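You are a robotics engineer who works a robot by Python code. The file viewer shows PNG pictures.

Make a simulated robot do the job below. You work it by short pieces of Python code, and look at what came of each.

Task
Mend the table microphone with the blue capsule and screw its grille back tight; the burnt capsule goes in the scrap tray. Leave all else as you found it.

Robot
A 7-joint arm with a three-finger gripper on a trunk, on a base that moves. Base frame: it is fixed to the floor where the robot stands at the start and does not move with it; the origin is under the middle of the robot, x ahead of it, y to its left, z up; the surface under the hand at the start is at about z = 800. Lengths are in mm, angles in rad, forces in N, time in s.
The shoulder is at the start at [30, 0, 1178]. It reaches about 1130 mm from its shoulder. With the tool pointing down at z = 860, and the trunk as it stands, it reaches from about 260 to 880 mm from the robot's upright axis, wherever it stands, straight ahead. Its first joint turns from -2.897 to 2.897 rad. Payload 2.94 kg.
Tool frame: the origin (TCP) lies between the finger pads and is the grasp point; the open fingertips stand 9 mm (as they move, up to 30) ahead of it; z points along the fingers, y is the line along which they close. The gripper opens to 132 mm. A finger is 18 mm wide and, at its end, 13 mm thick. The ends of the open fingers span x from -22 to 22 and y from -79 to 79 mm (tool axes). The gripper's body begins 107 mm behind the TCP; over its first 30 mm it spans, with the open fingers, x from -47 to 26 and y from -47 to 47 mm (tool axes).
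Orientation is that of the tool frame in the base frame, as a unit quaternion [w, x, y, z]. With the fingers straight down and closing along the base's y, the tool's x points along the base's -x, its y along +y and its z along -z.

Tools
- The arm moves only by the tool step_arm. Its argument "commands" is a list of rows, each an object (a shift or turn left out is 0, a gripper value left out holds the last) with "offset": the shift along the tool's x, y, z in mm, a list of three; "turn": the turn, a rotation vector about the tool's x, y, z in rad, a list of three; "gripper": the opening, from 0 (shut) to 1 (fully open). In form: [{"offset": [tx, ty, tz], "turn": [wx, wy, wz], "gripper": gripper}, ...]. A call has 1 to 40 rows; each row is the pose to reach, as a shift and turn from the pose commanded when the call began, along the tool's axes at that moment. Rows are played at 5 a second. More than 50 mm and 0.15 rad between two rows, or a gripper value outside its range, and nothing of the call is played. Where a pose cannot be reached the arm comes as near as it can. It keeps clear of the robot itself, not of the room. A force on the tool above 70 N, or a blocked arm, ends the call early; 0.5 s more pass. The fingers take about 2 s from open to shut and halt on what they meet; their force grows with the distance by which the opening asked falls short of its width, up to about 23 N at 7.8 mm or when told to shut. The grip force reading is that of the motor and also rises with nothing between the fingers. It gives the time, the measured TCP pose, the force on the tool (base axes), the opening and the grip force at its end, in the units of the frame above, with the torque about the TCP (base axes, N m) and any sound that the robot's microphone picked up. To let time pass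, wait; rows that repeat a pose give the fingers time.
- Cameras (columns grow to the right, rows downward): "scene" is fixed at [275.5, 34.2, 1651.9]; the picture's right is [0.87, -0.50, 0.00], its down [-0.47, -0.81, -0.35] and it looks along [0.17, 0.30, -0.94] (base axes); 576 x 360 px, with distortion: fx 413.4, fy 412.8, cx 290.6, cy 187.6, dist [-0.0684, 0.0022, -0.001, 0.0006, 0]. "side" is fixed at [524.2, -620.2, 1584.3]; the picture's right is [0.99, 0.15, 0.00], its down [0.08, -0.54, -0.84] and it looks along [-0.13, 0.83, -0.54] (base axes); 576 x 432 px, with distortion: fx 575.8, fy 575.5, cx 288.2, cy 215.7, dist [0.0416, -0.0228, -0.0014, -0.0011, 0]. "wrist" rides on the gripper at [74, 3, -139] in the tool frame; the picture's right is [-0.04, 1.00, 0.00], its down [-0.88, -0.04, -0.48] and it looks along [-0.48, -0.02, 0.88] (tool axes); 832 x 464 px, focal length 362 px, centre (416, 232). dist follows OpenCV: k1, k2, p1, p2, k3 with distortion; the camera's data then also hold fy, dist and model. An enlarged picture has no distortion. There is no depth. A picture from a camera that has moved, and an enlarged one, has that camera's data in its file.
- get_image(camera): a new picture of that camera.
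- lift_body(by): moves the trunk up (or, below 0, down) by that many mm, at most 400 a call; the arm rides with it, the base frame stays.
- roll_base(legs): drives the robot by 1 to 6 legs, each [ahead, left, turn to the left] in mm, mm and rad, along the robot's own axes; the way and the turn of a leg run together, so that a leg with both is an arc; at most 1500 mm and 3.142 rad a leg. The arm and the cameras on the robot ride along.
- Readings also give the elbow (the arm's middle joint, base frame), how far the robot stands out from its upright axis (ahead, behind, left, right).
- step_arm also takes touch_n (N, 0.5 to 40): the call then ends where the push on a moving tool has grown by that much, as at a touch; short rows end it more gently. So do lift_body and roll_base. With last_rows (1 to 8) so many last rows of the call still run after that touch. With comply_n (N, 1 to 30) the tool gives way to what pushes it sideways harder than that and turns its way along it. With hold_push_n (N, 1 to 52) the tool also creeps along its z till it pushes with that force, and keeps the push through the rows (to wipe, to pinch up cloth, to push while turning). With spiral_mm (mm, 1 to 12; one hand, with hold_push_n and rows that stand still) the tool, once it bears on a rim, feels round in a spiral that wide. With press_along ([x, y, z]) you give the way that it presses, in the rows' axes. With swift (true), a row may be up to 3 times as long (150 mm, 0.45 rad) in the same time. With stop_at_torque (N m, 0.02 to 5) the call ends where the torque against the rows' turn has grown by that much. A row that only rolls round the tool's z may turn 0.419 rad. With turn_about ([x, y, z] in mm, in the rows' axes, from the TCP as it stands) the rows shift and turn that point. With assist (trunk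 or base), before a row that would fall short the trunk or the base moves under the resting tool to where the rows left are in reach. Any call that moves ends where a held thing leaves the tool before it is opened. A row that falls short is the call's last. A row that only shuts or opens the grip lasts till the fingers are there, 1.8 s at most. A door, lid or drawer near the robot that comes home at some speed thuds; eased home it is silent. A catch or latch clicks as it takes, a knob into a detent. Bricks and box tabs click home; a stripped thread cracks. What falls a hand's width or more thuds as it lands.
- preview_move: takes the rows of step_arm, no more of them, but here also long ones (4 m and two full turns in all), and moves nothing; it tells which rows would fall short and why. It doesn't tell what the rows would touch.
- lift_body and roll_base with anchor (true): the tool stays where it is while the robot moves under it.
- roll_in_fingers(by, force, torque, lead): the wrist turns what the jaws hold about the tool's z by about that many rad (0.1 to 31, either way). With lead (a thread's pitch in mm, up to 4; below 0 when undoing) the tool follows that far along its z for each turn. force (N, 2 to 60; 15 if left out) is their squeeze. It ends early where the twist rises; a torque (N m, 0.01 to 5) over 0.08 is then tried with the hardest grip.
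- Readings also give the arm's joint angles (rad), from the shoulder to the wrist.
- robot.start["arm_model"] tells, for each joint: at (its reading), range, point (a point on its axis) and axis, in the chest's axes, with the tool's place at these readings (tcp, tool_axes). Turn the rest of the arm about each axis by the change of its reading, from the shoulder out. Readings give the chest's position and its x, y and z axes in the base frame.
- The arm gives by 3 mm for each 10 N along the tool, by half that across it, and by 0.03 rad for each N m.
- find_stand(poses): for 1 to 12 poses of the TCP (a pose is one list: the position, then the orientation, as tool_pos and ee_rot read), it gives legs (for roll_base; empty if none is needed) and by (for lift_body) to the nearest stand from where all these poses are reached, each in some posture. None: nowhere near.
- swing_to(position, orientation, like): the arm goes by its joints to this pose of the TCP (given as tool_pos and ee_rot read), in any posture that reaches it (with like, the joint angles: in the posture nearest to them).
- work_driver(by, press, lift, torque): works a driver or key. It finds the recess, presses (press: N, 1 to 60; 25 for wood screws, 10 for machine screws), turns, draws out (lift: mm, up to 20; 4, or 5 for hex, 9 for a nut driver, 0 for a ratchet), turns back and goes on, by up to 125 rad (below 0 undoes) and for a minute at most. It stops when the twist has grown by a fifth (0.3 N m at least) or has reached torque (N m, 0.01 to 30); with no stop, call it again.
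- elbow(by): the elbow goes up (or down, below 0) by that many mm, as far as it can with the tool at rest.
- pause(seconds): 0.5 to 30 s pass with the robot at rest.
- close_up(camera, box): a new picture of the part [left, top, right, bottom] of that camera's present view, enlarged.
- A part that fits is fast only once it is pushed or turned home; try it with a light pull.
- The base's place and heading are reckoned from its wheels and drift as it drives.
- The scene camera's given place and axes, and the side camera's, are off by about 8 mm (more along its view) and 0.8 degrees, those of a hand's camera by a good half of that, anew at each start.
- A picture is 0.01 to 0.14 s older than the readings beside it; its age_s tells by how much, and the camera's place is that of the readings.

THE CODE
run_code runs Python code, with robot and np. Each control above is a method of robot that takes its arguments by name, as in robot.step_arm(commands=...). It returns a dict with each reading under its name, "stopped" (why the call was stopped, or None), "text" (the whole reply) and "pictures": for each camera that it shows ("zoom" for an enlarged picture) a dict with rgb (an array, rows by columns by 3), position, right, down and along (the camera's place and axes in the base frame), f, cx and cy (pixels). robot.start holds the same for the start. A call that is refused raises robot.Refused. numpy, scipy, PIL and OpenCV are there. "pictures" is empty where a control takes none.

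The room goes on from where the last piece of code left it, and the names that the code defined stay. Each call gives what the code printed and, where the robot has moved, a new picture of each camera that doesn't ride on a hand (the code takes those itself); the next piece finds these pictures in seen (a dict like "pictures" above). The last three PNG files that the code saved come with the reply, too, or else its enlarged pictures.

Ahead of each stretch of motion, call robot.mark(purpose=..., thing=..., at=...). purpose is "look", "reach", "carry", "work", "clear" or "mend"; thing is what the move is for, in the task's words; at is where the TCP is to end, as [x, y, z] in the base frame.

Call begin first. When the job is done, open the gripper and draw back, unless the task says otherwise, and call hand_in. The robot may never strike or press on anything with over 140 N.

Request:
begin()

```text
The code runs in /workdir/runs/start0.
t: 0.0
tool_pos: [366.4, 309.8, 1204.4]
ee_rot: [-0.001, 0.0, 1.0, 0.0]
contact_force: [0.0, -0.1, -0.2]
ft_torque: [0.01, -0.01, 0.02]
opening: 132.1
grasp_force: 0.0
joint angles: [-0.744, -0.11, 0.307, 1.81, 0.0, 1.131, 0.744]
elbow: [78.0, 40.0, 1611.7]
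trunk travel left (down, up): [-242.0, 298.0]
robot x, y, heading: [2.0, -1.2, -0.001]
stands out: [429.0, 270.0, 398.0, 270.0]
chest position: [2.7, 2.6, 1177.8]
chest axes: [[1.0, 0.0, -0.0024], [0.0, 1.0, -0.0027], [0.0024, 0.0027, 1.0]]
at 0 s; pictures: scene, side
```

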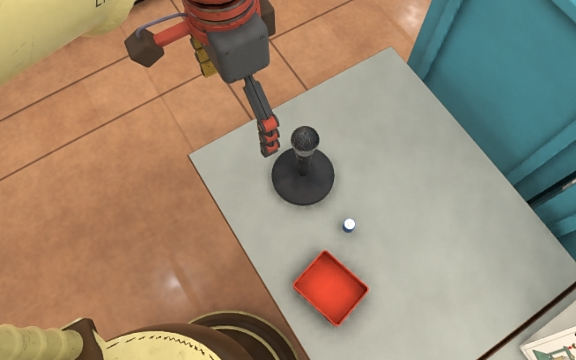

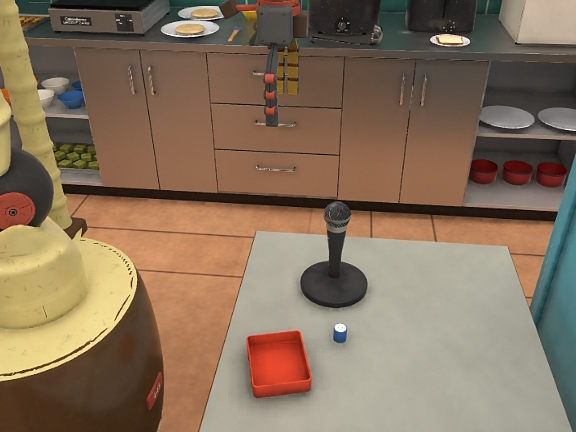

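```python
from PIL import Image
import cv2
print({k:(v if k not in('pictures','text') else None) for k,v in robot.start.items()})
def save(p,name): Image.fromarray(np.asarray(p['rgb']).astype(np.uint8)).save(name)
def cu(cam,box,name):
    r=robot.close_up(camera=cam,box=box); p=r['pictures']['zoom']; save(p,name); return p
z1=cu('side',[290,190,380,315],'z1.png')
z2=cu('scene',[260,115,370,245],'z2.png')
w=robot.get_image(camera='wrist')['pictures']['wrist']; save(w,'w.png')
for p in (z1,z2,w): print({k:(v if k!='rgb' else v.shape) for k,v in p.items()})
```

```text
{'stopped': None, 'text': None, 't': 0.0, 'tool_pos': [366.4, 309.8, 1204.4], 'ee_rot': [-0.001, 0.0, 1.0, 0.0], 'contact_force': [0.0, -0.1, -0.2], 'ft_torque': [0.01, -0.01, 0.02], 'opening': 132.1, 'grasp_force': 0.0, 'joint angles': [-0.744, -0.11, 0.307, 1.81, 0.0, 1.131, 0.744], 'elbow': [78.0, 40.0, 1611.7], 'trunk travel left (down, up)': [-242.0, 298.0], 'robot x, y, heading': [2.0, -1.2, -0.001], 'stands out': [429.0, 270.0, 398.0, 270.0], 'chest position': [2.7, 2.6, 1177.8], 'chest axes': [[1.0, 0.0, -0.0024], [0.0, 1.0, -0.0027], [0.0024, 0.0027, 1.0]], 'pictures': None, 'arm_model': {'at': [-0.74334, -0.10908, 0.30788, 1.80938, 0.00035, 1.13132, 0.74316], 'range': [[-2.86234, 2.86234], [-1.46608, 2.05949], [-0.45379, 1.65806], [0.03491, 2.56563], [-2.86234, 2.86234], [-2.00713, 2.00713], [-3.00197, 3.00197]], 'point': [[27.5, -2.7, -176.9], [27.1, -3.2, 1.1], [8.6, -20.3, 223.3], [70.6, 36.6, 434.6], [171.7, 129.5, 416.8], [359.2, 302.0, 298.8], [359.5, 302.3, 228.8]], 'axis': [[0.0024, 0.0027, -1.0], [-0.6768, 0.7362, 0.0003], [-0.6768, 0.7362, 0.0003], [-0.6768, 0.7362, 0.0003], [0.6679, 0.6142, -0.4203], [-0.6767, 0.7363, 0.0006], [0.0039, 0.0044, -1.0]], 'slides': [False, False, False, False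, False, False, False], 'tcp': [360.3, 303.1, 30.8], 'tool_axes': [[-1.0, -0.0001, -0.0039], [-0.0001, 1.0, 0.0044], [0.0039, 0.0044, -1.0]]}}
{'position': array([ 524.2, -620.2, 1584.3]), 'right': array([0.9885, 0.1515, 0.    ]), 'down': array([ 0.0823, -0.5371, -0.8395]), 'along': array([-0.1272,  0.8298, -0.5434]), 'f': 2004.6, 'cx': 125.1, 'cy': 89.4, 'age_s': 0.104, 'rgb': (435, 576, 3)}
{'position': array([ 275.5,   34.2, 1651.9]), 'right': array([ 0.8666, -0.4991,  0.    ]), 'down': array([-0.468 , -0.8127, -0.3471]), 'along': array([ 0.1732,  0.3008, -0.9378]), 'f': 1133.4, 'cx': 220.7, 'cy': 200.1, 'age_s': 0.096, 'rgb': (358, 576, 3)}
{'position': array([ 292.9,  312.6, 1342.9]), 'right': array([4.410e-02, 9.991e-01, 2.000e-04]), 'down': array([ 0.8794, -0.0389,  0.4745]), 'along': array([ 0.474 , -0.0208, -0.8803]), 'f': 361.8, 'cx': 416.0, 'cy': 232.0, 'age_s': 0.043, 'rgb': (464, 832, 3)}
at 0 s; pictures: z1.png, z2.png, w.png
```

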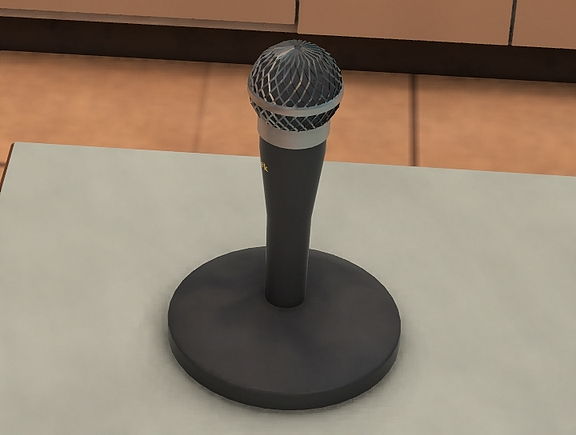

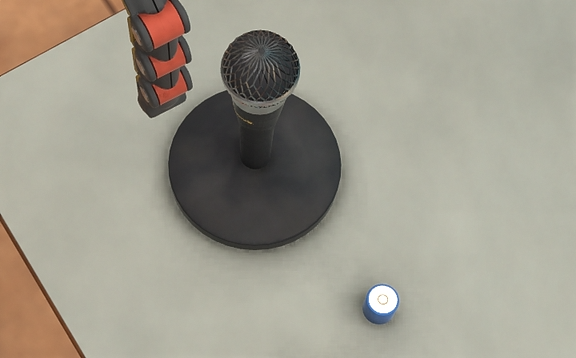

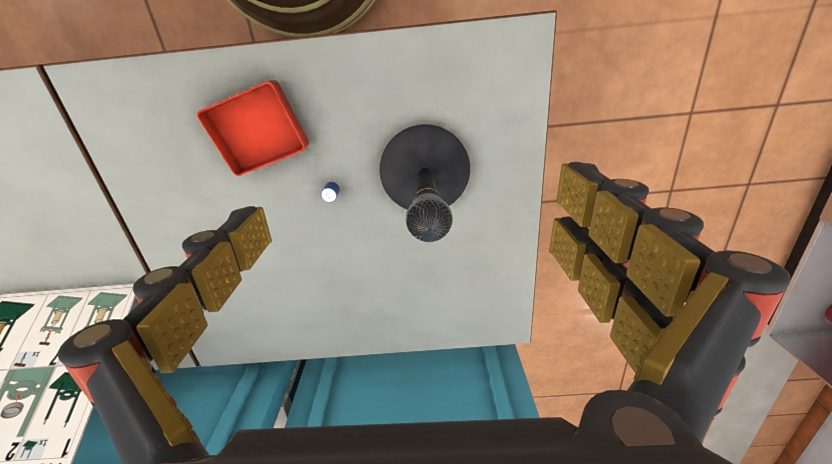

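```python
a=cu('wrist',[370,115,490,255],'a.png')
b=cu('wrist',[290,165,370,215],'b.png')
c=cu('wrist',[0,270,200,464],'c.png')
for p in (a,b,c): print({k:(v if k!='rgb' else v.shape) for k,v in p.items()})
```

```text
{'position': array([ 292.9,  312.6, 1342.9]), 'right': array([4.410e-02, 9.991e-01, 2.000e-04]), 'down': array([ 0.8794, -0.0389,  0.4745]), 'along': array([ 0.474 , -0.0208, -0.8803]), 'f': 1199.0, 'cx': 369.6, 'cy': 387.8, 'age_s': 0.043, 'rgb': (464, 832, 3)}
{'position': array([ 292.9,  312.6, 1342.9]), 'right': array([4.410e-02, 9.991e-01, 2.000e-04]), 'down': array([ 0.8794, -0.0389,  0.4745]), 'along': array([ 0.474 , -0.0208, -0.8803]), 'f': 3357.1, 'cx': 1214.1, 'cy': 621.8, 'age_s': 0.043, 'rgb': (464, 832, 3)}
{'position': array([ 292.9,  312.6, 1342.9]), 'right': array([4.410e-02, 9.991e-01, 2.000e-04]), 'down': array([ 0.8794, -0.0389,  0.4745]), 'along': array([ 0.474 , -0.0208, -0.8803]), 'f': 865.2, 'cx': 995.0, 'cy': -90.9, 'age_s': 0.043, 'rgb': (464, 832, 3)}
at 0 s; pictures: a.png, b.png, c.png
```

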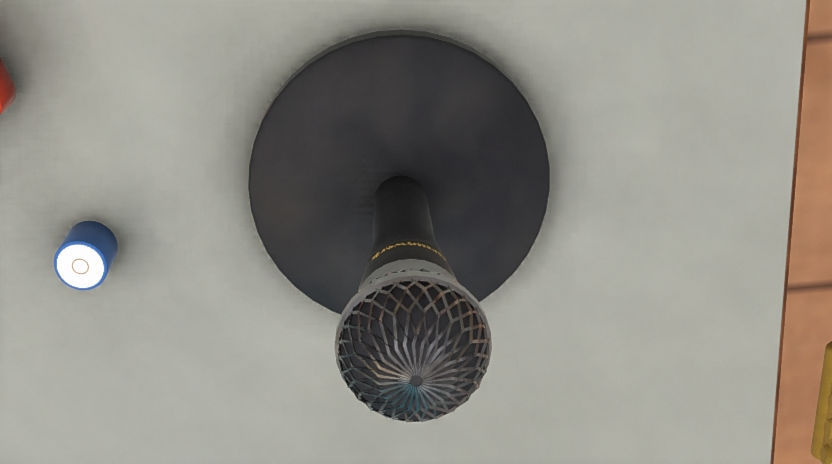

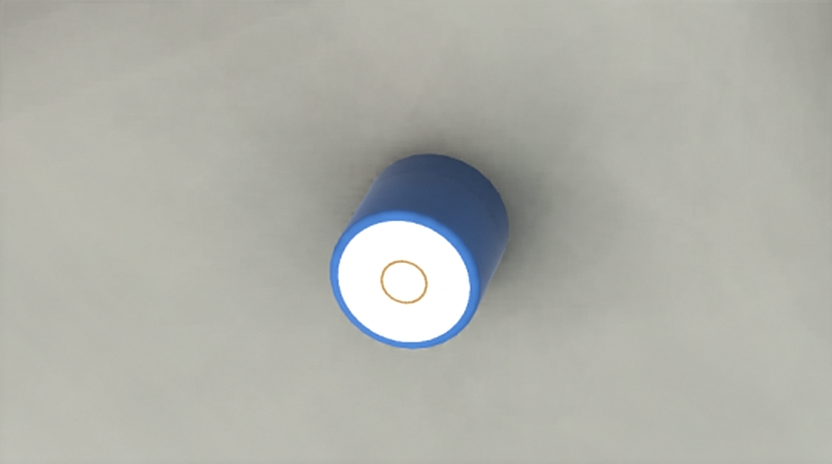

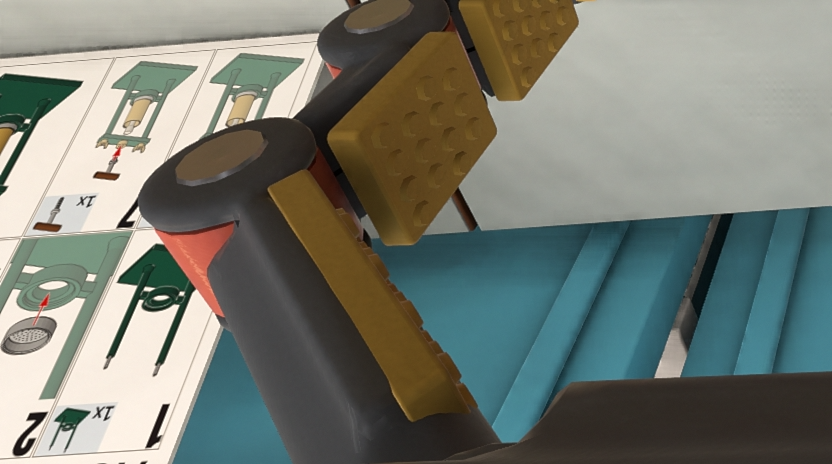

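```python
d=cu('side',[290,190,386,262],'d.png')
e=cu('side',[292,296,388,368],'e.png')
f_=cu('scene',[258,116,354,176],'f.png')
g=robot.close_up(camera='scene',box=[301,195,397,255])['pictures']['zoom']
for p in (d,e,f_,g): print({k:(v if k!='rgb' else v.shape) for k,v in p.items()})
```

```text
{'position': array([ 524.2, -620.2, 1584.3]), 'right': array([0.9885, 0.1515, 0.    ]), 'down': array([ 0.0823, -0.5371, -0.8395]), 'along': array([-0.1272,  0.8298, -0.5434]), 'f': 3454.9, 'cx': -10.7, 'cy': 155.7, 'age_s': 0.104, 'rgb': (435, 576, 3)}
{'position': array([ 524.2, -620.2, 1584.3]), 'right': array([0.9885, 0.1515, 0.    ]), 'down': array([ 0.0823, -0.5371, -0.8395]), 'along': array([-0.1272,  0.8298, -0.5434]), 'f': 3460.6, 'cx': -23.2, 'cy': -481.1, 'age_s': 0.104, 'rgb': (435, 576, 3)}
{'position': array([ 275.5,   34.2, 1651.9]), 'right': array([ 0.8666, -0.4991,  0.    ]), 'down': array([-0.468 , -0.8127, -0.3471]), 'along': array([ 0.1732,  0.3008, -0.9378]), 'f': 2458.1, 'cx': 196.1, 'cy': 427.3, 'age_s': 0.096, 'rgb': (358, 576, 3)}
{'position': array([ 275.5,   34.2, 1651.9]), 'right': array([ 0.8666, -0.4991,  0.    ]), 'down': array([-0.468 , -0.8127, -0.3471]), 'along': array([ 0.1732,  0.3008, -0.9378]), 'f': 2447.3, 'cx': -60.0, 'cy': -44.1, 'age_s': 0.096, 'rgb': (358, 576, 3)}
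at 0 s; pictures: d.png, e.png, f.png
```

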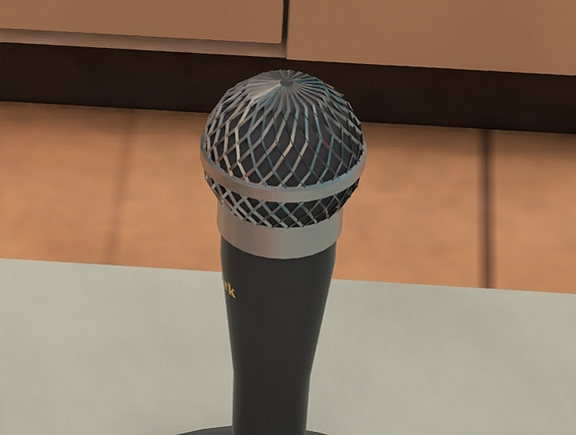

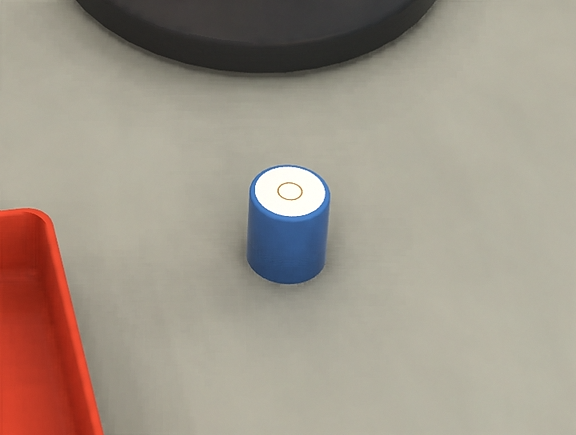

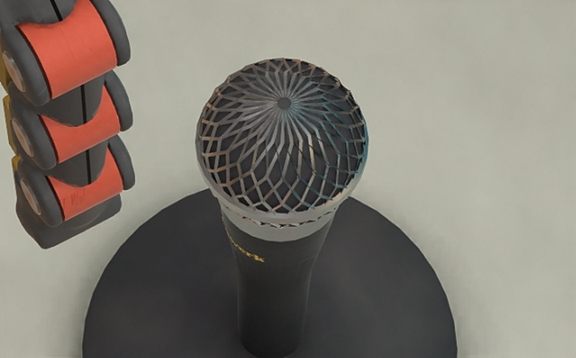

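```python
def ray(p,u,v):
    d=np.array(p['right'])*(u-p['cx'])/p['f']+np.array(p['down'])*(v-p['cy'])/p.get('fy',p['f'])+np.array(p['along'])
    return np.array(p['position'],float),d/np.linalg.norm(d)
def tri(obs):
    A=np.zeros((3,3));B=np.zeros(3);R=[ray(*o) for o in obs]
    for o,d in R:
        M=np.eye(3)-np.outer(d,d);A+=M;B+=M@o
    X=np.linalg.solve(A,B)
    return X.round(1),[((np.eye(3)-np.outer(d,d))@(o-X)).round(1) for o,d in R]
def onz(p,u,v,z):
    o,d=ray(p,u,v); return (o+d*(z-o[2])/d[2])
def proj(p,X):
    q=np.array(X,float)-p['position']; return np.array([p['cx']+p['f']*(q@p['right'])/(q@p['along']),p['cy']+p['f']*(q@p['down'])/(q@p['along'])])
print('top',tri([(a,416,381),(d,286.5,82),(f_,284,103)]))
print('ballc',tri([(a,413.5,347),(d,283.5,151),(f_,282,141)]))
print('cap',tri([(b,404,282),(e,290,191),(z2,382.5,299.5)]))
print('base',tri([(a,399,178),(z1,284,318),(z2,254.5,166)]))
for n,(p,pts) in {'wrist':(w,[(197,114),(275,80),(309,148),(237,177)])}.items():
    print([onz(p,u,v,825).round() for u,v in pts])
print([onz(w,u,v,800).round() for u,v in [(556,12),(531,342),(42,67),(196,365)]])
save(g,'g.png')
t1=cu('side',[230,315,330,405],'t1.png'); t2=cu('wrist',[185,70,325,190],'t2.png')
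```

```text
top (array([ 472.7,  319.3, 1004.4]), [array([0.5, 0.2, 0.3]), array([3.2, 1. , 1.3]), array([-3.7, -1.2, -1.6])])
ballc (array([473.2, 319.4, 978.5]), [array([0.7, 0.1, 0.4]), array([2.9, 0.9, 1.1]), array([-3.7, -1. , -1.5])])
cap (array([498.2, 169.7, 828.2]), [array([1.9, 0. , 0.8]), array([2.7, 0.6, 0.6]), array([-4.7, -0.7, -1.3])])
base (array([471.8, 318. , 812.4]), [array([-1.8,  0.4, -0.6]), array([4.9, 2. , 2.1]), array([-3. , -2.3, -1.5])])
[array([373.,   6., 825.]), array([335., 124., 825.]), array([427., 152., 825.]), array([466.,  36., 825.])]
[array([273., 494., 800.]), array([850., 523., 800.]), array([ 306., -200.,  800.]), array([ 885., -182.,  800.])]
at 0 s; pictures: g.png, t1.png, t2.png
```

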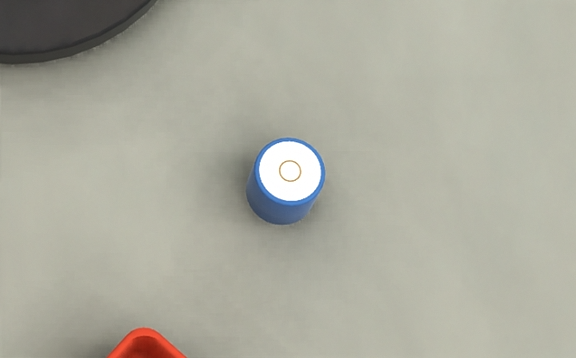

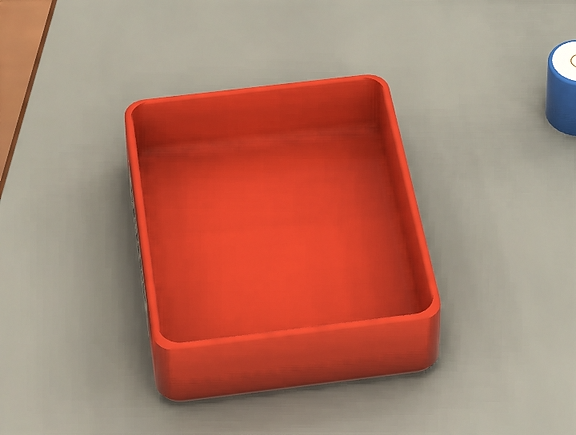

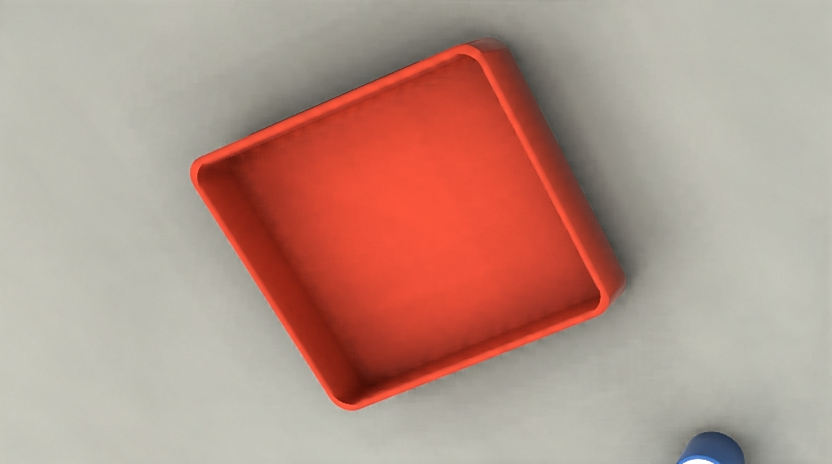

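```python
from scipy.spatial.transform import Rotation as Rot
def q2R(q): return Rot.from_quat([q[1],q[2],q[3],q[0]]).as_matrix()
R0=np.diag([-1.,1,-1])
def Ryaw(a): return R0@Rot.from_rotvec([0,0,a]).as_matrix()
S={'r':robot.start}
def show(r):
    S['r']=r
    print({k:r.get(k) for k in r if k not in ('text','pictures','elbow','stands out','chest axes','chest position','trunk travel left (down, up)','robot x, y, heading')})
def cur(): return np.array(S['r']['tool_pos'],float),q2R(S['r']['ee_rot'])
def prof(n):
    t=np.arange(1,n+1)/n; k=0.25
    v=1/(1-k)
    return np.where(t<k,v*t*t/(2*k),np.where(t>1-k,1-v*(1-t)**2/(2*k),v*(t-k/2)))
def path_rows(pts,R=None,g=None,step=35,blend=30,gfrom=0.0,rot=(0,1)):
    p0,Rc=cur()
    P=[p0]+[np.array(p,float) for p in pts]
    D=[P[0]]
    for i in range(1,len(P)-1):
        u=P[i-1]-P[i];v=P[i+1]-P[i];bl=min(blend,0.49*np.linalg.norm(u),0.49*np.linalg.norm(v))
        A=P[i]+u/np.linalg.norm(u)*bl;B=P[i]+v/np.linalg.norm(v)*bl
        for t in np.linspace(0,1,12): D.append((1-t)**2*A+2*t*(1-t)*P[i]+t*t*B)
    D.append(P[-1]);D=np.array(D)
    s=np.r_[0,np.cumsum(np.linalg.norm(np.diff(D,axis=0),axis=1))]
    rv=np.zeros(3) if R is None else Rot.from_matrix(Rc.T@R).as_rotvec()
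    n=int(max(2,np.ceil(s[-1]/step/0.75),np.ceil(np.linalg.norm(rv)/0.14/0.75/(rot[1]-rot[0]))))
    rows=[]
    for f in prof(n):
        p=np.array([np.interp(f*s[-1],s,D[:,k]) for k in range(3)])
        fr=np.clip((f-rot[0])/(rot[1]-rot[0]),0,1)
        row={'offset':(Rc.T@(p-p0)).tolist(),'turn':(rv*fr).tolist()}
        if g is not None and f>=gfrom: row['gripper']=float(g/132)
        rows.append(row)
    return rows
def go(pts,R=None,g=None,step=35,blend=30,gfrom=0.0,rot=(0,1),**kw):
    r=robot.step_arm(commands=path_rows(pts,R,g,step,blend,gfrom,rot),**kw); show(r); return r
pose0=cur()
RW=Ryaw(-np.pi/2)
robot.mark(purpose='reach',thing='grille',at=[473,319,1065])
r=go([[473,319,1130],[473,319,1065]],RW,g=80,blend=60)
print(r['text']); print(r['pictures'].keys())
w1=robot.get_image(camera='wrist')['pictures']['wrist']; save(w1,'w1.png'); pose1=cur()
s1=cu('side',[270,120,410,245],'s1.png')
```

```text
{'stopped': None, 't': 4.2, 'tool_pos': [472.2, 317.9, 1067.1], 'ee_rot': [-0.001, -0.706, 0.709, -0.003], 'contact_force': [0.5, -0.4, -0.4], 'ft_torque': [0.03, 0.0, -0.06], 'opening': 79.8, 'grasp_force': 0.0, 'joint angles': [-0.627, 0.157, 0.414, 1.679, -0.007, 0.888, -0.937], "joints allow a turn about the tool's z of": [3.84, -1.92]}
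t: 4.2
tool_pos: [472.2, 317.9, 1067.1]
ee_rot: [-0.001, -0.706, 0.709, -0.003]
contact_force: [0.5, -0.4, -0.4]
ft_torque: [0.03, 0.0, -0.06]
opening: 79.8
grasp_force: 0.0
joint angles: [-0.627, 0.157, 0.414, 1.679, -0.007, 0.888, -0.937]
elbow: [185.4, 112.0, 1563.4]
joints allow a turn about the tool's z of: [3.84, -1.92]
trunk travel left (down, up): [-242.0, 298.0]
robot x, y, heading: [2.0, -1.2, -0.001]
stands out: [536.0, 270.0, 383.0, 270.0]
chest position: [4.3, 4.2, 1175.9]
chest axes: [[1.0, 0.0, -0.0035], [0.0, 1.0, -0.0031], [0.0035, 0.0031, 1.0]]
dict_keys([])
at 4 s; pictures: scene, side, w1.png, s1.png
```

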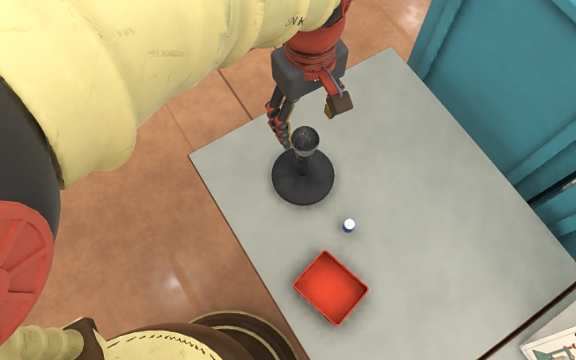

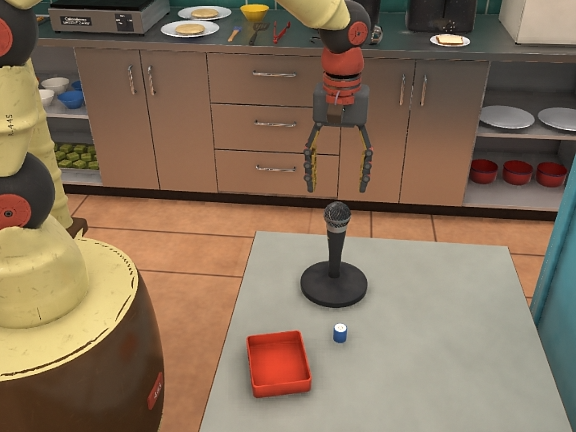

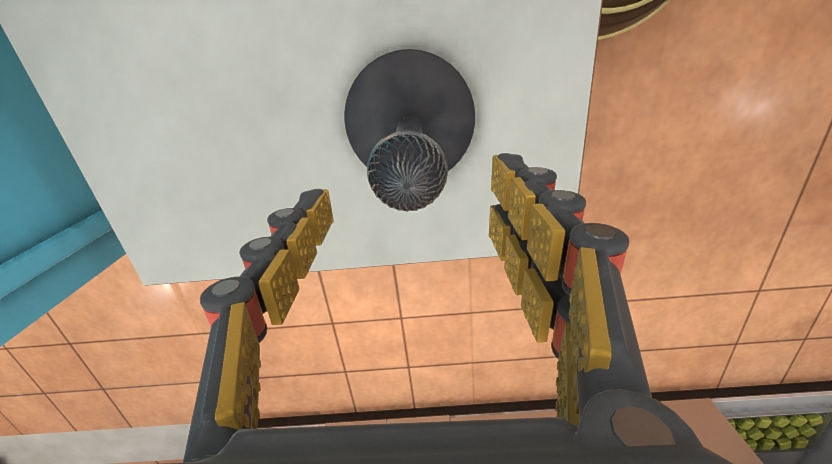

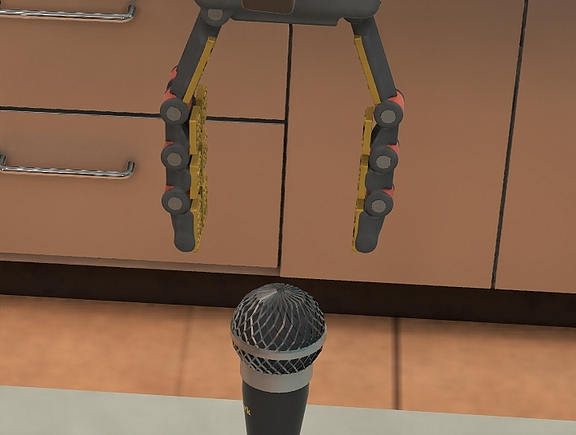

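```python
a1=cu('wrist',[330,40,490,220],'a1.png')
a2=cu('wrist',[270,130,560,290],'a2.png')
s2=cu('side',[290,140,386,212],'s2.png')
for p in (w1,a1,a2,s2): print({k:(v if k!='rgb' else v.shape) for k,v in p.items()})
print(proj(s2,pose1[0]))
```

```text
{'position': array([ 467.3,  244.5, 1205.7]), 'right': array([-0.9989,  0.0471, -0.0033]), 'down': array([0.04  , 0.8811, 0.4711]), 'along': array([ 0.0251,  0.4705, -0.8821]), 'f': 361.8, 'cx': 416.0, 'cy': 232.0, 'age_s': 0.033, 'rgb': (464, 832, 3)}
{'position': array([ 467.3,  244.5, 1205.7]), 'right': array([-0.9989,  0.0471, -0.0033]), 'down': array([0.04  , 0.8811, 0.4711]), 'along': array([ 0.0251,  0.4705, -0.8821]), 'f': 932.5, 'cx': 431.5, 'cy': 494.9, 'age_s': 0.033, 'rgb': (464, 832, 3)}
{'position': array([ 467.3,  244.5, 1205.7]), 'right': array([-0.9989,  0.0471, -0.0033]), 'down': array([0.04  , 0.8811, 0.4711]), 'along': array([ 0.0251,  0.4705, -0.8821]), 'f': 1037.9, 'cx': 418.9, 'cy': 295.1, 'age_s': 0.033, 'rgb': (464, 832, 3)}
{'position': array([ 524.2, -620.2, 1584.3]), 'right': array([0.9885, 0.1515, 0.    ]), 'down': array([ 0.0823, -0.5371, -0.8395]), 'along': array([-0.1272,  0.8298, -0.5434]), 'f': 3454.9, 'cx': -10.7, 'cy': 455.5, 'age_s': 0.094, 'rgb': (435, 576, 3)}
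[283.29694755 215.87049067]
at 4 s; pictures: a1.png, a2.png, s2.png
```

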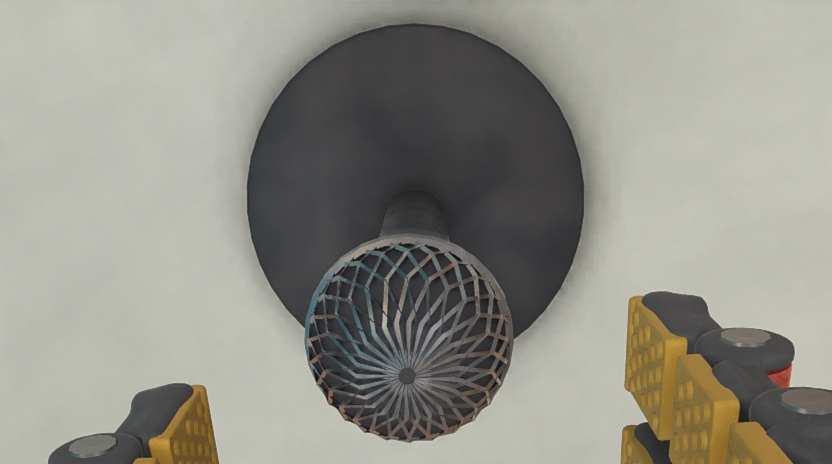

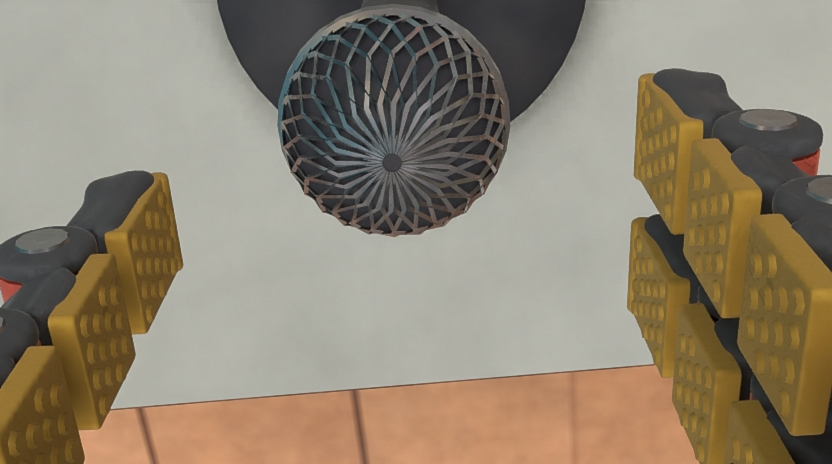

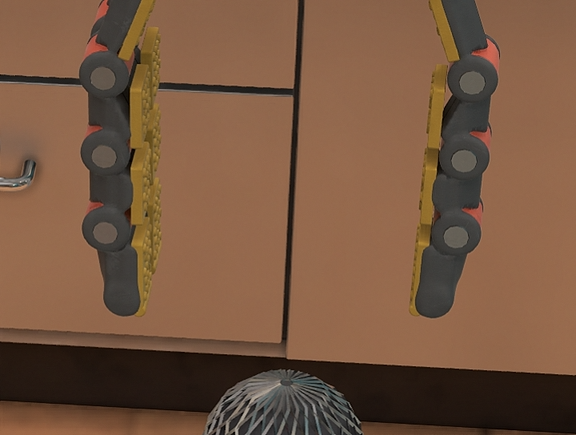

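```python
a3=cu('wrist',[150,180,390,314],'a3.png')
a4=cu('wrist',[440,140,680,274],'a4.png')
im=Image.fromarray(w['rgb'].astype(np.uint8))
L=im.crop((50,190,290,370)).resize((960,720),Image.BICUBIC); Rr=im.crop((545,150,785,330)).resize((960,720),Image.BICUBIC)
o=Image.new('RGB',(960,1440)); o.paste(L,(0,0)); o.paste(Rr,(0,720)); o.save('o.png')
```

```text
at 4 s; pictures: a3.png, a4.png, o.png
```

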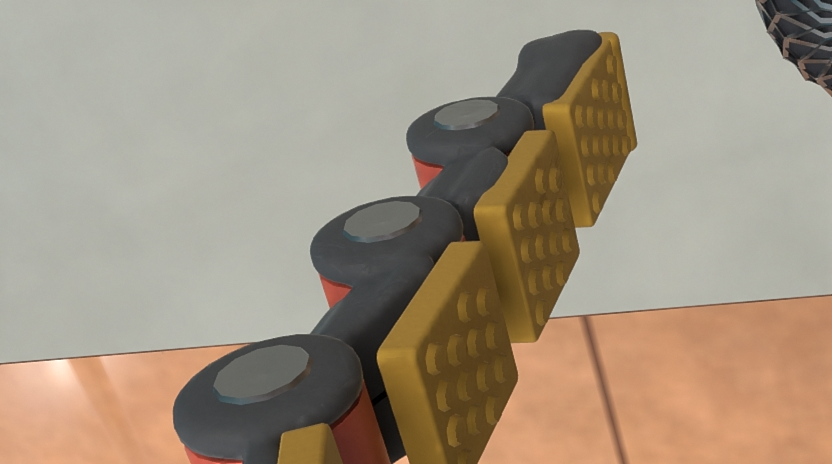

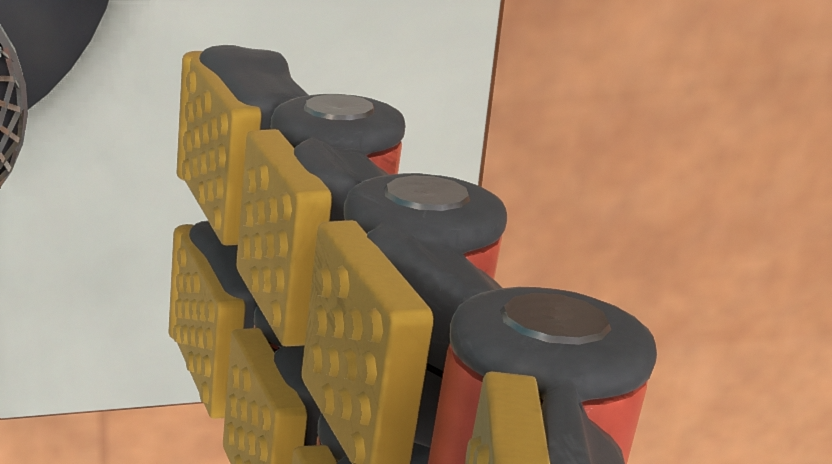

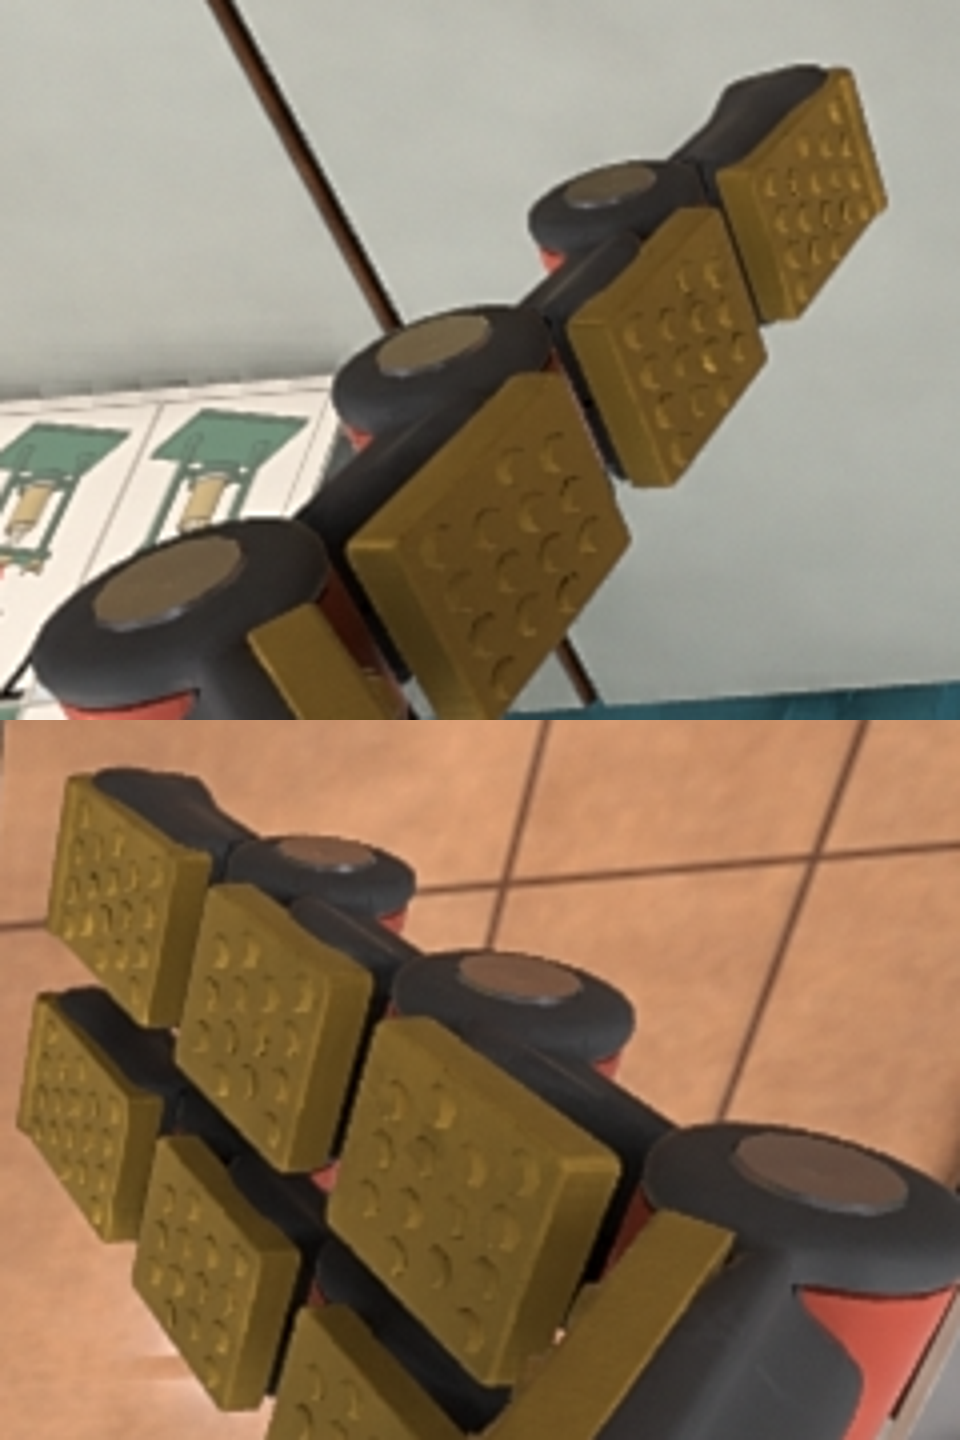

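```python
from scipy.optimize import least_squares
from scipy.ndimage import map_coordinates
PAR={};PRI={};OBS=[];CIRC=[]
def par(n,v,s=None):
    PAR[n]=np.atleast_1d(np.array(v,float))
    if s is not None: PRI[n]=(PAR[n].copy(),np.array(s,float))
par('wrist',[0]*6,[2.8]*3+[0.005]*3);par('side',[0]*6,[5,5,9]+[0.009]*3);par('scene',[0]*6,[5,5,9]+[0.009]*3)
def corr(p,cam,P=None):
    P=P or PAR; dlt=P[cam]; M=np.array([p['right'],p['down'],p['along']]).T
    M2=M@Rot.from_rotvec(dlt[3:]).as_matrix()
    q=dict(p); q['position']=np.array(p['position'])+M@dlt[:3]; q['right'],q['down'],q['along']=M2.T
    return q
def ob(p,cam,uv,fn,s=1.0,name=''): OBS.append((p,cam,np.array(uv,float),fn,s,name))
def resid(P):
    out=[]
    for p,cam,uv,fn,s,name in OBS:
        q=corr(p,cam,P);X=fn(P)
        out.append((proj(q,X)-uv)/s)
    for p,cam,pts,fn,s,name in CIRC:
        q=corr(p,cam,P);c,rad=fn(P)
        dd=np.outer((pts[:,0]-q['cx'])/q['f'],q['right'])+np.outer((pts[:,1]-q['cy'])/q['f'],q['down'])+q['along']
        X=q['position']+dd*((c[2]-q['position'][2])/dd[:,2])[:,None]
        out.append((np.linalg.norm(X[:,:2]-c[:2],axis=1)-rad)/s)
    for n,(m,s) in PRI.items(): out.append((P[n]-m)/s)
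    return out
def solve(verbose=True):
    names=list(PAR);idx=np.cumsum([0]+[len(PAR[n]) for n in names])
    un=lambda x:{n:x[idx[i]:idx[i+1]] for i,n in enumerate(names)}
    res=least_squares(lambda x:np.concatenate(resid(un(x))),np.concatenate([PAR[n] for n in names]),x_scale='jac',loss='soft_l1',f_scale=2)
    PAR.update(un(res.x)); sd=un(np.sqrt(np.diag(np.linalg.pinv(res.jac.T@res.jac))))
    for n in names: print(n,PAR[n].round(4 if n in('wrist','side','scene') else 2),sd[n].round(3))
    if verbose:
        for o_,rr in zip(OBS+CIRC,resid(PAR)): print(o_[5],o_[1],np.sqrt(np.mean(rr**2)).round(1),end='; ')
np.set_printoptions(suppress=True,linewidth=160)
def edges(p,cam,c,rad,angs,span=8,sign=1,ch=None):
    q=corr(p,cam); img=p['rgb'].astype(float); img=img.mean(2) if ch is None else img@np.array(ch,float)
    pts=[]
    for an in np.radians(angs):
        u=np.array([np.cos(an),np.sin(an),0]); rs=np.linspace(rad-span,rad+span,161)
        uv=np.array([proj(q,np.array(c)+u*r_) for r_ in rs])
        if uv.min()<1 or uv[:,0].max()>img.shape[1]-2 or uv[:,1].max()>img.shape[0]-2: continue
        val=map_coordinates(img,[uv[:,1]-0.5,uv[:,0]-0.5],order=3); gr=np.gradient(val)*sign
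        pts.append(uv[np.argmax(gr)])
    return np.array(pts)
par('mic',[473,319]);par('ztop',1004);par('zbase',812);par('rbase',70);par('cap',[498,170,828]);par('ztab',800,3)
top=lambda P:np.r_[P['mic'],P['ztop']]
ob(a,'wrist',(416.5,381),top,1,'top');ob(a2,'wrist',(392,162),top,1,'top');ob(d,'side',(286.5,82),top,1,'top');ob(f_,'scene',(284,103),top,1,'top')
for p,cam,uv in((b,'wrist',(404,282)),(e,'side',(290,191)),(g,'scene',(290,171))): ob(p,cam,uv,lambda P:P['cap'],1.2,'cap')
par('corner',[850,523]); cn=lambda P:np.r_[P['corner'],P['ztab']]
ob(w,'wrist',(531.5,342.5),cn,1,'cn');ob(w1,'wrist',(144,285),cn,1,'cn')
par('xs',10,2)
def tp(pose,v): return pose[0]+pose[1]@np.array(v,float)
for i,(ws,wd,ss,sd_,os_,od) in enumerate([((465.5,112),(339.5,104),(456,237),(105,233),(611,184),(327,850)),((381.5,219),(427.5,190),(464,160),(104,156),(433,342),(520,975)),((261.5,372),(556,314),(472,82),(103,78),(167,580),(820,1171))]):
    par(f'j{i}',[52,-25*i]);par(f'k{i}',[78,-25*i-15]);par(f'dx{i}',0,0.4)
    fs=lambda P,i=i,n='j',po=pose1:tp(po,[P['xs'][0]+P[f'dx{i}'][0],-P[f'{n}{i}'][0],P[f'{n}{i}'][1]])
    fd=lambda P,i=i,n='j',po=pose1:tp(po,[P['xs'][0]+P[f'dx{i}'][0]+P['sep'][0],P[f'{n}{i}'][0],P[f'{n}{i}'][1]])
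    ob(a3,'wrist',ws,fs,1.5,f'js{i}');ob(a4,'wrist',wd,fd,1.5,f'jd{i}');ob(s2,'side',ss,fs,1,f'js{i}');ob(s2,'side',sd_,fd,1,f'jd{i}')
    ob(w,'wrist',(50+os_[0]/4,190+os_[1]/4),lambda P,fs=fs:fs(P,n='k',po=pose0),0.6,f'ks{i}');ob(w,'wrist',(545+od[0]/4,150+(od[1]-720)/4),lambda P,fd=fd:fd(P,n='k',po=pose0),0.6,f'kd{i}')
par('sep',13,1); par('tip',[40,25]); par('hw',8.7,0.5)
for p,uv,sx,sw,sy in((a3,(615,34),0,1,-1),(a3,(636,146),0,-1,-1),(a4,(184,54),1,1,1),(a4,(178,172),1,-1,1),(a4,(175,227),-1,1,1),(a4,(169,331),-1,-1,1)):
    ob(p,'wrist',uv,lambda P,sx=sx,sw=sw,sy=sy:tp(pose1,[sx*P['sep'][0]+sw*P['hw'][0],sy*P['tip'][0],P['tip'][1]]),3,'tip')
solve()
bc=lambda P:(np.r_[P['mic'],P['zbase']],P['rbase'][0])
from PIL import ImageDraw
def draw(p,pts,name=None,sc=1):
    im=Image.fromarray(p['rgb'].astype(np.uint8)); im=im.resize((im.width*sc,im.height*sc),Image.BICUBIC); dr=ImageDraw.Draw(im)
    for u,v in pts: dr.ellipse([u*sc-1.5,v*sc-1.5,u*sc+.5,v*sc+.5],fill=(0,255,0))
    if name: im.save(name)
    return im
def cpts(p,cam,c,rad,n=36): 
    q=corr(p,cam); return [proj(q,np.array(c)+rad*np.array([np.cos(t),np.sin(t),0])) for t in np.linspace(0,2*np.pi,n,endpoint=False)]
for p,cam,n in((a,'wrist','v1.png'),(a1,'wrist','v2.png'),(z1,'side','v3.png')):
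    draw(p,cpts(p,cam,*bc(PAR))+cpts(p,cam,np.r_[PAR['mic'],PAR['ztop']-26],26.8),n)
```

```text
code8:31: RuntimeWarning: invalid value encountered in sqrt
  PAR.update(un(res.x)); sd=un(np.sqrt(np.diag(np.linalg.pinv(res.jac.T@res.jac))))
wrist [ 1.0715  1.9757 -0.3269  0.0059  0.0047  0.0086] [0.298 1.543 2.241 0.002 0.002 0.001]
side [ 1.7929  0.3988  1.2284 -0.0019 -0.0022  0.0021] [3.77  4.38  7.158 0.004 0.004 0.002]
scene [ 1.2121 -1.9545 -0.9267  0.0045  0.0018  0.0019] [3.856 4.145 4.724 0.005 0.005 0.004]
mic [475.03 322.63] [0.212 0.431]
ztop [1001.13] [3.192]
zbase [703.6] [nan]
rbase [29.76] [nan]
cap [500.06 172.83 823.12] [0.632 1.082 4.235]
ztab [798.25] [3.087]
corner [854.11 524.44] [4.002 2.952]
xs [10.41] [0.709]
j0 [52.88  0.42] [0.414 2.842]
k0 [ 77.73 -19.13] [0.809 2.807]
dx0 [0.04] [0.28]
j1 [ 53.45 -25.89] [0.42  2.745]
k1 [ 78.19 -44.96] [0.8   2.704]
dx1 [0.02] [0.273]
j2 [ 54.1  -51.89] [0.429 2.663]
k2 [ 78.5  -70.88] [0.741 2.627]
dx2 [-0.04] [0.287]
sep [13.14] [0.223]
tip [40.68 29.27] [0.446 3.225]
hw [8.77] [0.204]
top wrist 0.2; top wrist 0.3; top side 0.3; top scene 0.0; cap wrist 0.1; cap side 0.2; cap scene 0.0; cn wrist 1.1; cn wrist 0.7; js0 wrist 1.0; jd0 wrist 1.0; js0 side 0.0; jd0 side 0.1; ks0 wrist 3.4; kd0 wrist 2.3; js1 wrist 1.4; jd1 wrist 1.1; js1 side 0.2; jd1 side 0.1; ks1 wrist 5.4; kd1 wrist 2.5; js2 wrist 1.9; jd2 wrist 1.6; js2 side 0.2; jd2 side 0.2; ks2 wrist 8.5; kd2 wrist 2.3; tip wrist 0.3; tip wrist 1.1; tip wrist 0.2; tip wrist 0.3; tip wrist 0.4; tip wrist 0.4;
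at 4 s; pictures: v1.png, v2.png, v3.png
```

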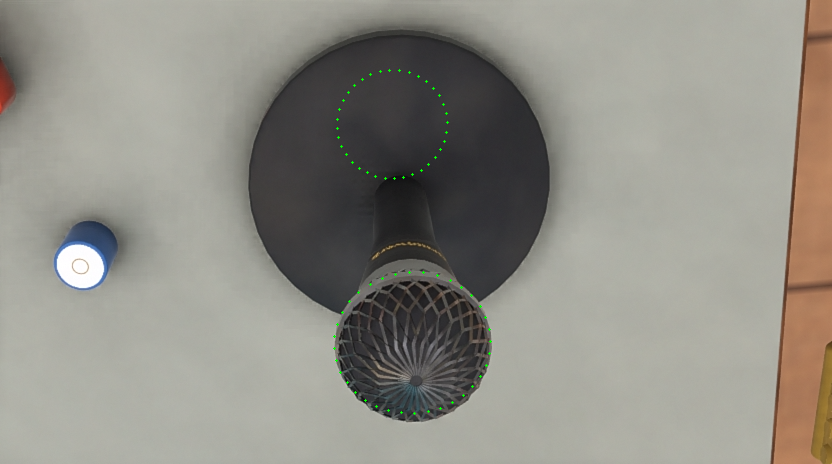

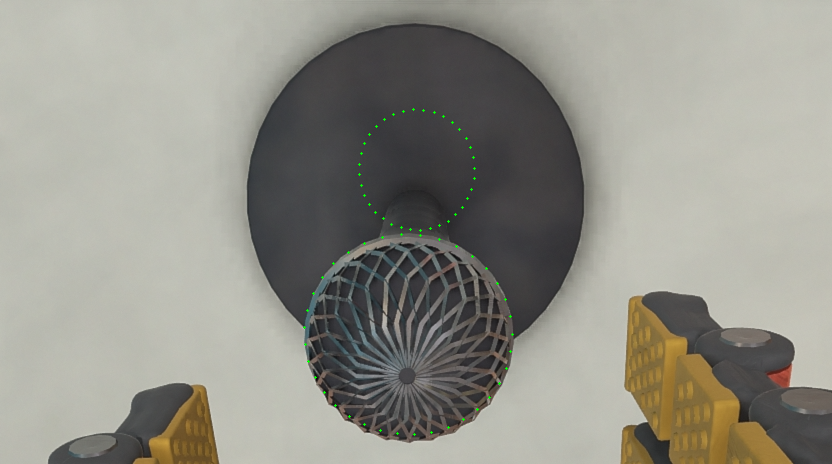

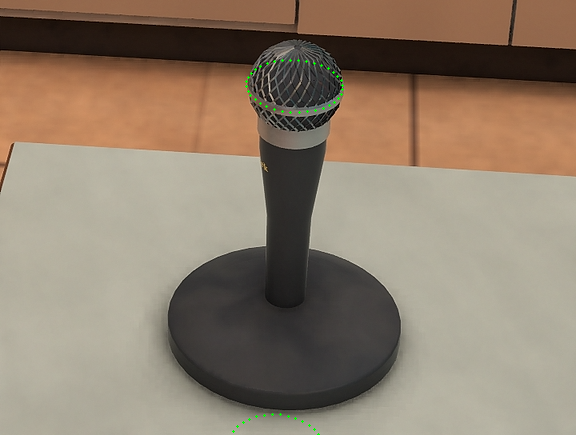

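```python
for o_,rr in zip(OBS,resid(PAR)):
    if o_[5][0] in 'jk' and o_[1]=='wrist': print(o_[5],(rr*o_[4]*361.8/o_[0]['f']).round(2))
def ontool(p,pose,uv,x):
    o,dd=ray(corr(p,'wrist'),*uv); o=pose[1].T@(o-pose[0]); dd=pose[1].T@dd
    return (o+dd*(x-o[0])/dd[0]).round(1)
for o_ in OBS:
    if o_[5][0] in 'jk' and o_[1]=='wrist':
        print(o_[5],ontool(o_[0],pose1 if o_[5][0]=='j' else pose0,o_[2],10.4 if o_[5][1]=='s' else 23.5))
for p,po in((w,pose0),(w1,pose1)):
    print(po[1].T@(p['position']-po[0]),po[1].T@p['right'],po[1].T@p['along'])
```

```text
js0 [-0.56 -0.17]
jd0 [-0.56  0.16]
ks0 [ 2.89 -0.06]
kd0 [1.96 0.04]
js1 [-0.85 -0.1 ]
jd1 [-0.65  0.16]
ks1 [4.57 0.03]
kd1 [ 2.11 -0.08]
js2 [-1.1 -0.4]
jd2 [-0.87  0.41]
ks2 [7.21 0.25]
kd2 [ 1.91 -0.35]
js0 [ 10.4 -52.6   0.3]
jd0 [23.5 53.2  0.8]
ks0 [ 10.4 -79.  -18.9]
kd0 [ 23.5  77.3 -18.8]
js1 [ 10.4 -53.1 -25.9]
jd1 [ 23.5  53.8 -25.6]
ks1 [ 10.4 -79.8 -44.8]
kd1 [ 23.5  77.7 -44.8]
js2 [ 10.4 -53.6 -52.2]
jd2 [ 23.5  54.4 -51.7]
ks2 [ 10.4 -80.5 -70.7]
kd2 [ 23.5  78.  -71. ]
[  73.77685272    2.8        -138.35272315] [-0.04409951  0.9991     -0.0002882 ] [-0.47575965 -0.0208      0.87935024]
[  74.20174553    4.1958329  -138.19560755] [-0.04287392  0.99909574  0.00022163] [-0.47557666 -0.0206043   0.87949018]
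at 4 s; pictures: none, as the robot has not moved
```

```python
r=robot.get_image(camera='wrist'); print(r['text']); print({k:v for k,v in r.items() if k not in('pictures','text')}); print({k:v for k,v in r['pictures']['wrist'].items() if k!='rgb'})
r=robot.preview_move(commands=[{'offset':[0,0,0]}]); print(r['text'])
```

```text
taken
{'stopped': None, 'taken': ''}
{'position': array([ 467.3,  244.5, 1205.7]), 'right': array([-0.9989,  0.0471, -0.0033]), 'down': array([0.04  , 0.8811, 0.4711]), 'along': array([ 0.0251,  0.4705, -0.8821]), 'f': 361.8, 'cx': 416.0, 'cy': 232.0, 'age_s': 0.033}
every row is in reach
at 4 s; pictures: scene, side
```

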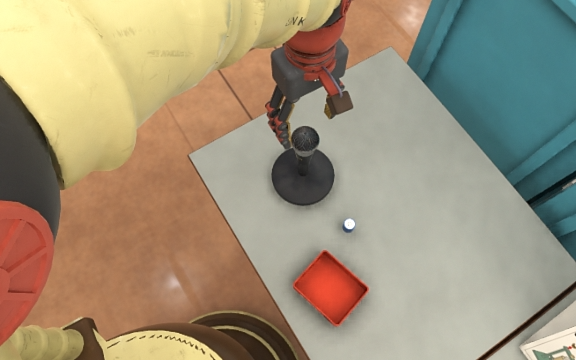

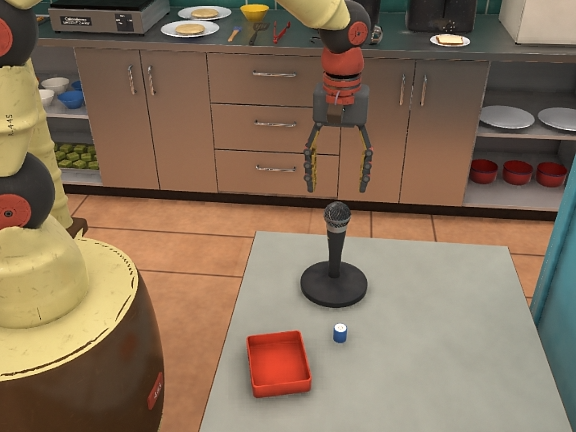

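```python
def camM(p): 
    return Rot.from_matrix(np.array([p['right'],p['down'],p['along']]).T).as_matrix()
MC=Rot.from_matrix(np.array([pose0[1].T@camM(w),pose1[1].T@camM(w1)])).mean().as_matrix()
C0=np.array([74,3.2,-138.6])
def pose_of(p):
    R=camM(p)@MC.T; return (p['position']-R@C0,R)
for po,p in((pose0,w),(pose1,w1)):
    n=pose_of(p); print(po[0],n[0]); po[0][:]=n[0]; po[1][:]=n[1]
par('zbase',811,20);par('rbase',70,10)
solve(False)
for p,cam,angs in((a,'wrist',list(range(45,100,8))+list(range(-100,-35,8))),(a1,'wrist',list(range(-10,40,8))+list(range(145,195,8))),(z1,'side',list(range(10,65,8))+list(range(120,175,8))),(z2,'scene',list(range(-25,20,8))+list(range(95,140,8)))):
    pts=edges(p,cam,*bc(PAR),angs,span=5); CIRC.append((p,cam,pts,bc,0.6,'base'))
solve()
for p,cam,n in((a,'wrist','v1.png'),(a1,'wrist','v2.png'),(z1,'side','v3.png')):
    draw(p,cpts(p,cam,*bc(PAR))+cpts(p,cam,np.r_[PAR['mic'],PAR['ztab']],PAR['rbase'][0])+cpts(p,cam,np.r_[PAR['mic'],PAR['ztop']-26],26.8),n)
```

```text
[ 366.4  309.8 1204.4] [ 366.64055661  309.38710744 1204.16209014]
[ 472.2  317.9 1067.1] [ 471.19153387  317.68229062 1066.68414369]
wrist [ 2.3864  2.1979 -0.3271  0.0048  0.0006  0.0099] [0.238 1.501 2.232 0.002 0.002 0.001]
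side [-0.6111  0.6051  9.2351 -0.0001 -0.0001  0.0018] [3.692 4.37  7.859 0.005 0.004 0.002]
scene [ 1.2011 -2.0975 -0.4184  0.0051  0.0015  0.0021] [3.853 4.167 4.83  0.005 0.005 0.004]
mic [474.44 322.28] [0.202 0.393]
ztop [1003.32] [3.184]
zbase [811.] [20.]
rbase [70.] [10.]
cap [498.94 172.9  827.42] [0.64  1.081 4.312]
ztab [798.92] [2.957]
corner [855.35 523.63] [3.804 2.681]
xs [10.38] [0.664]
j0 [52.45 -1.33] [0.442 2.819]
k0 [ 78.07 -19.38] [0.706 2.783]
dx0 [0.01] [0.276]
j1 [ 53.02 -27.4 ] [0.448 2.717]
k1 [ 78.72 -45.26] [0.692 2.678]
dx1 [0.01] [0.269]
j2 [ 53.66 -53.2 ] [0.457 2.635]
k2 [ 79.28 -71.23] [0.686 2.6  ]
dx2 [-0.01] [0.279]
sep [12.98] [0.218]
tip [40.16 27.1 ] [0.449 3.182]
hw [8.71] [0.199]
wrist [2.2037 2.4519 0.074  0.0057 0.0018 0.0108] [0.134 1.313 2.2   0.002 0.001 0.001]
side [ 0.9147 -0.7943  8.9895 -0.0015 -0.0016  0.0023] [2.525 3.942 6.778 0.004 0.002 0.002]
scene [ 6.0261 -0.8481 -2.3459  0.0065 -0.0051  0.    ] [1.916 2.181 3.947 0.002 0.002 0.003]
mic [474.51 322.52] [0.177 0.284]
ztop [1002.94] [2.932]
zbase [812.77] [4.09]
rbase [69.23] [0.482]
cap [498.88 173.37 826.66] [0.505 0.84  3.813]
ztab [798.7] [2.977]
corner [854.53 523.42] [3.805 2.702]
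xs [10.11] [0.563]
j0 [52.48 -0.97] [0.385 2.67 ]
k0 [ 78.1  -19.05] [0.635 2.652]
dx0 [0.02] [0.272]
j1 [ 53.04 -27.07] [0.391 2.598]
k1 [ 78.74 -44.95] [0.621 2.57 ]
dx1 [0.01] [0.269]
j2 [ 53.67 -52.89] [0.401 2.539]
k2 [ 79.29 -70.93] [0.616 2.513]
dx2 [-0.03] [0.274]
sep [12.86] [0.198]
tip [40.03 26.76] [0.393 2.88 ]
hw [8.68] [0.193]
top wrist 0.6; top wrist 0.6; top side 0.7; top scene 0.2; cap wrist 0.2; cap side 0.3; cap scene 0.2; cn wrist 0.7; cn wrist 0.5; js0 wrist 0.3; jd0 wrist 0.2; js0 side 0.1; jd0 side 0.2; ks0 wrist 0.5; kd0 wrist 0.5; js1 wrist 0.2; jd1 wrist 0.1; js1 side 0.3; jd1 side 0.0; ks1 wrist 0.2; kd1 wrist 0.2; js2 wrist 0.4; jd2 wrist 0.3; js2 side 0.1; jd2 side 0.1; ks2 wrist 0.4; kd2 wrist 0.4; tip wrist 0.5; tip wrist 0.5; tip wrist 0.1; tip wrist 0.3; tip wrist 0.2; tip wrist 0.4; base wrist 0.2; base wrist 0.2; base side 0.2; base scene 0.1;
at 4 s; pictures: v1.png, v2.png, v3.png
```

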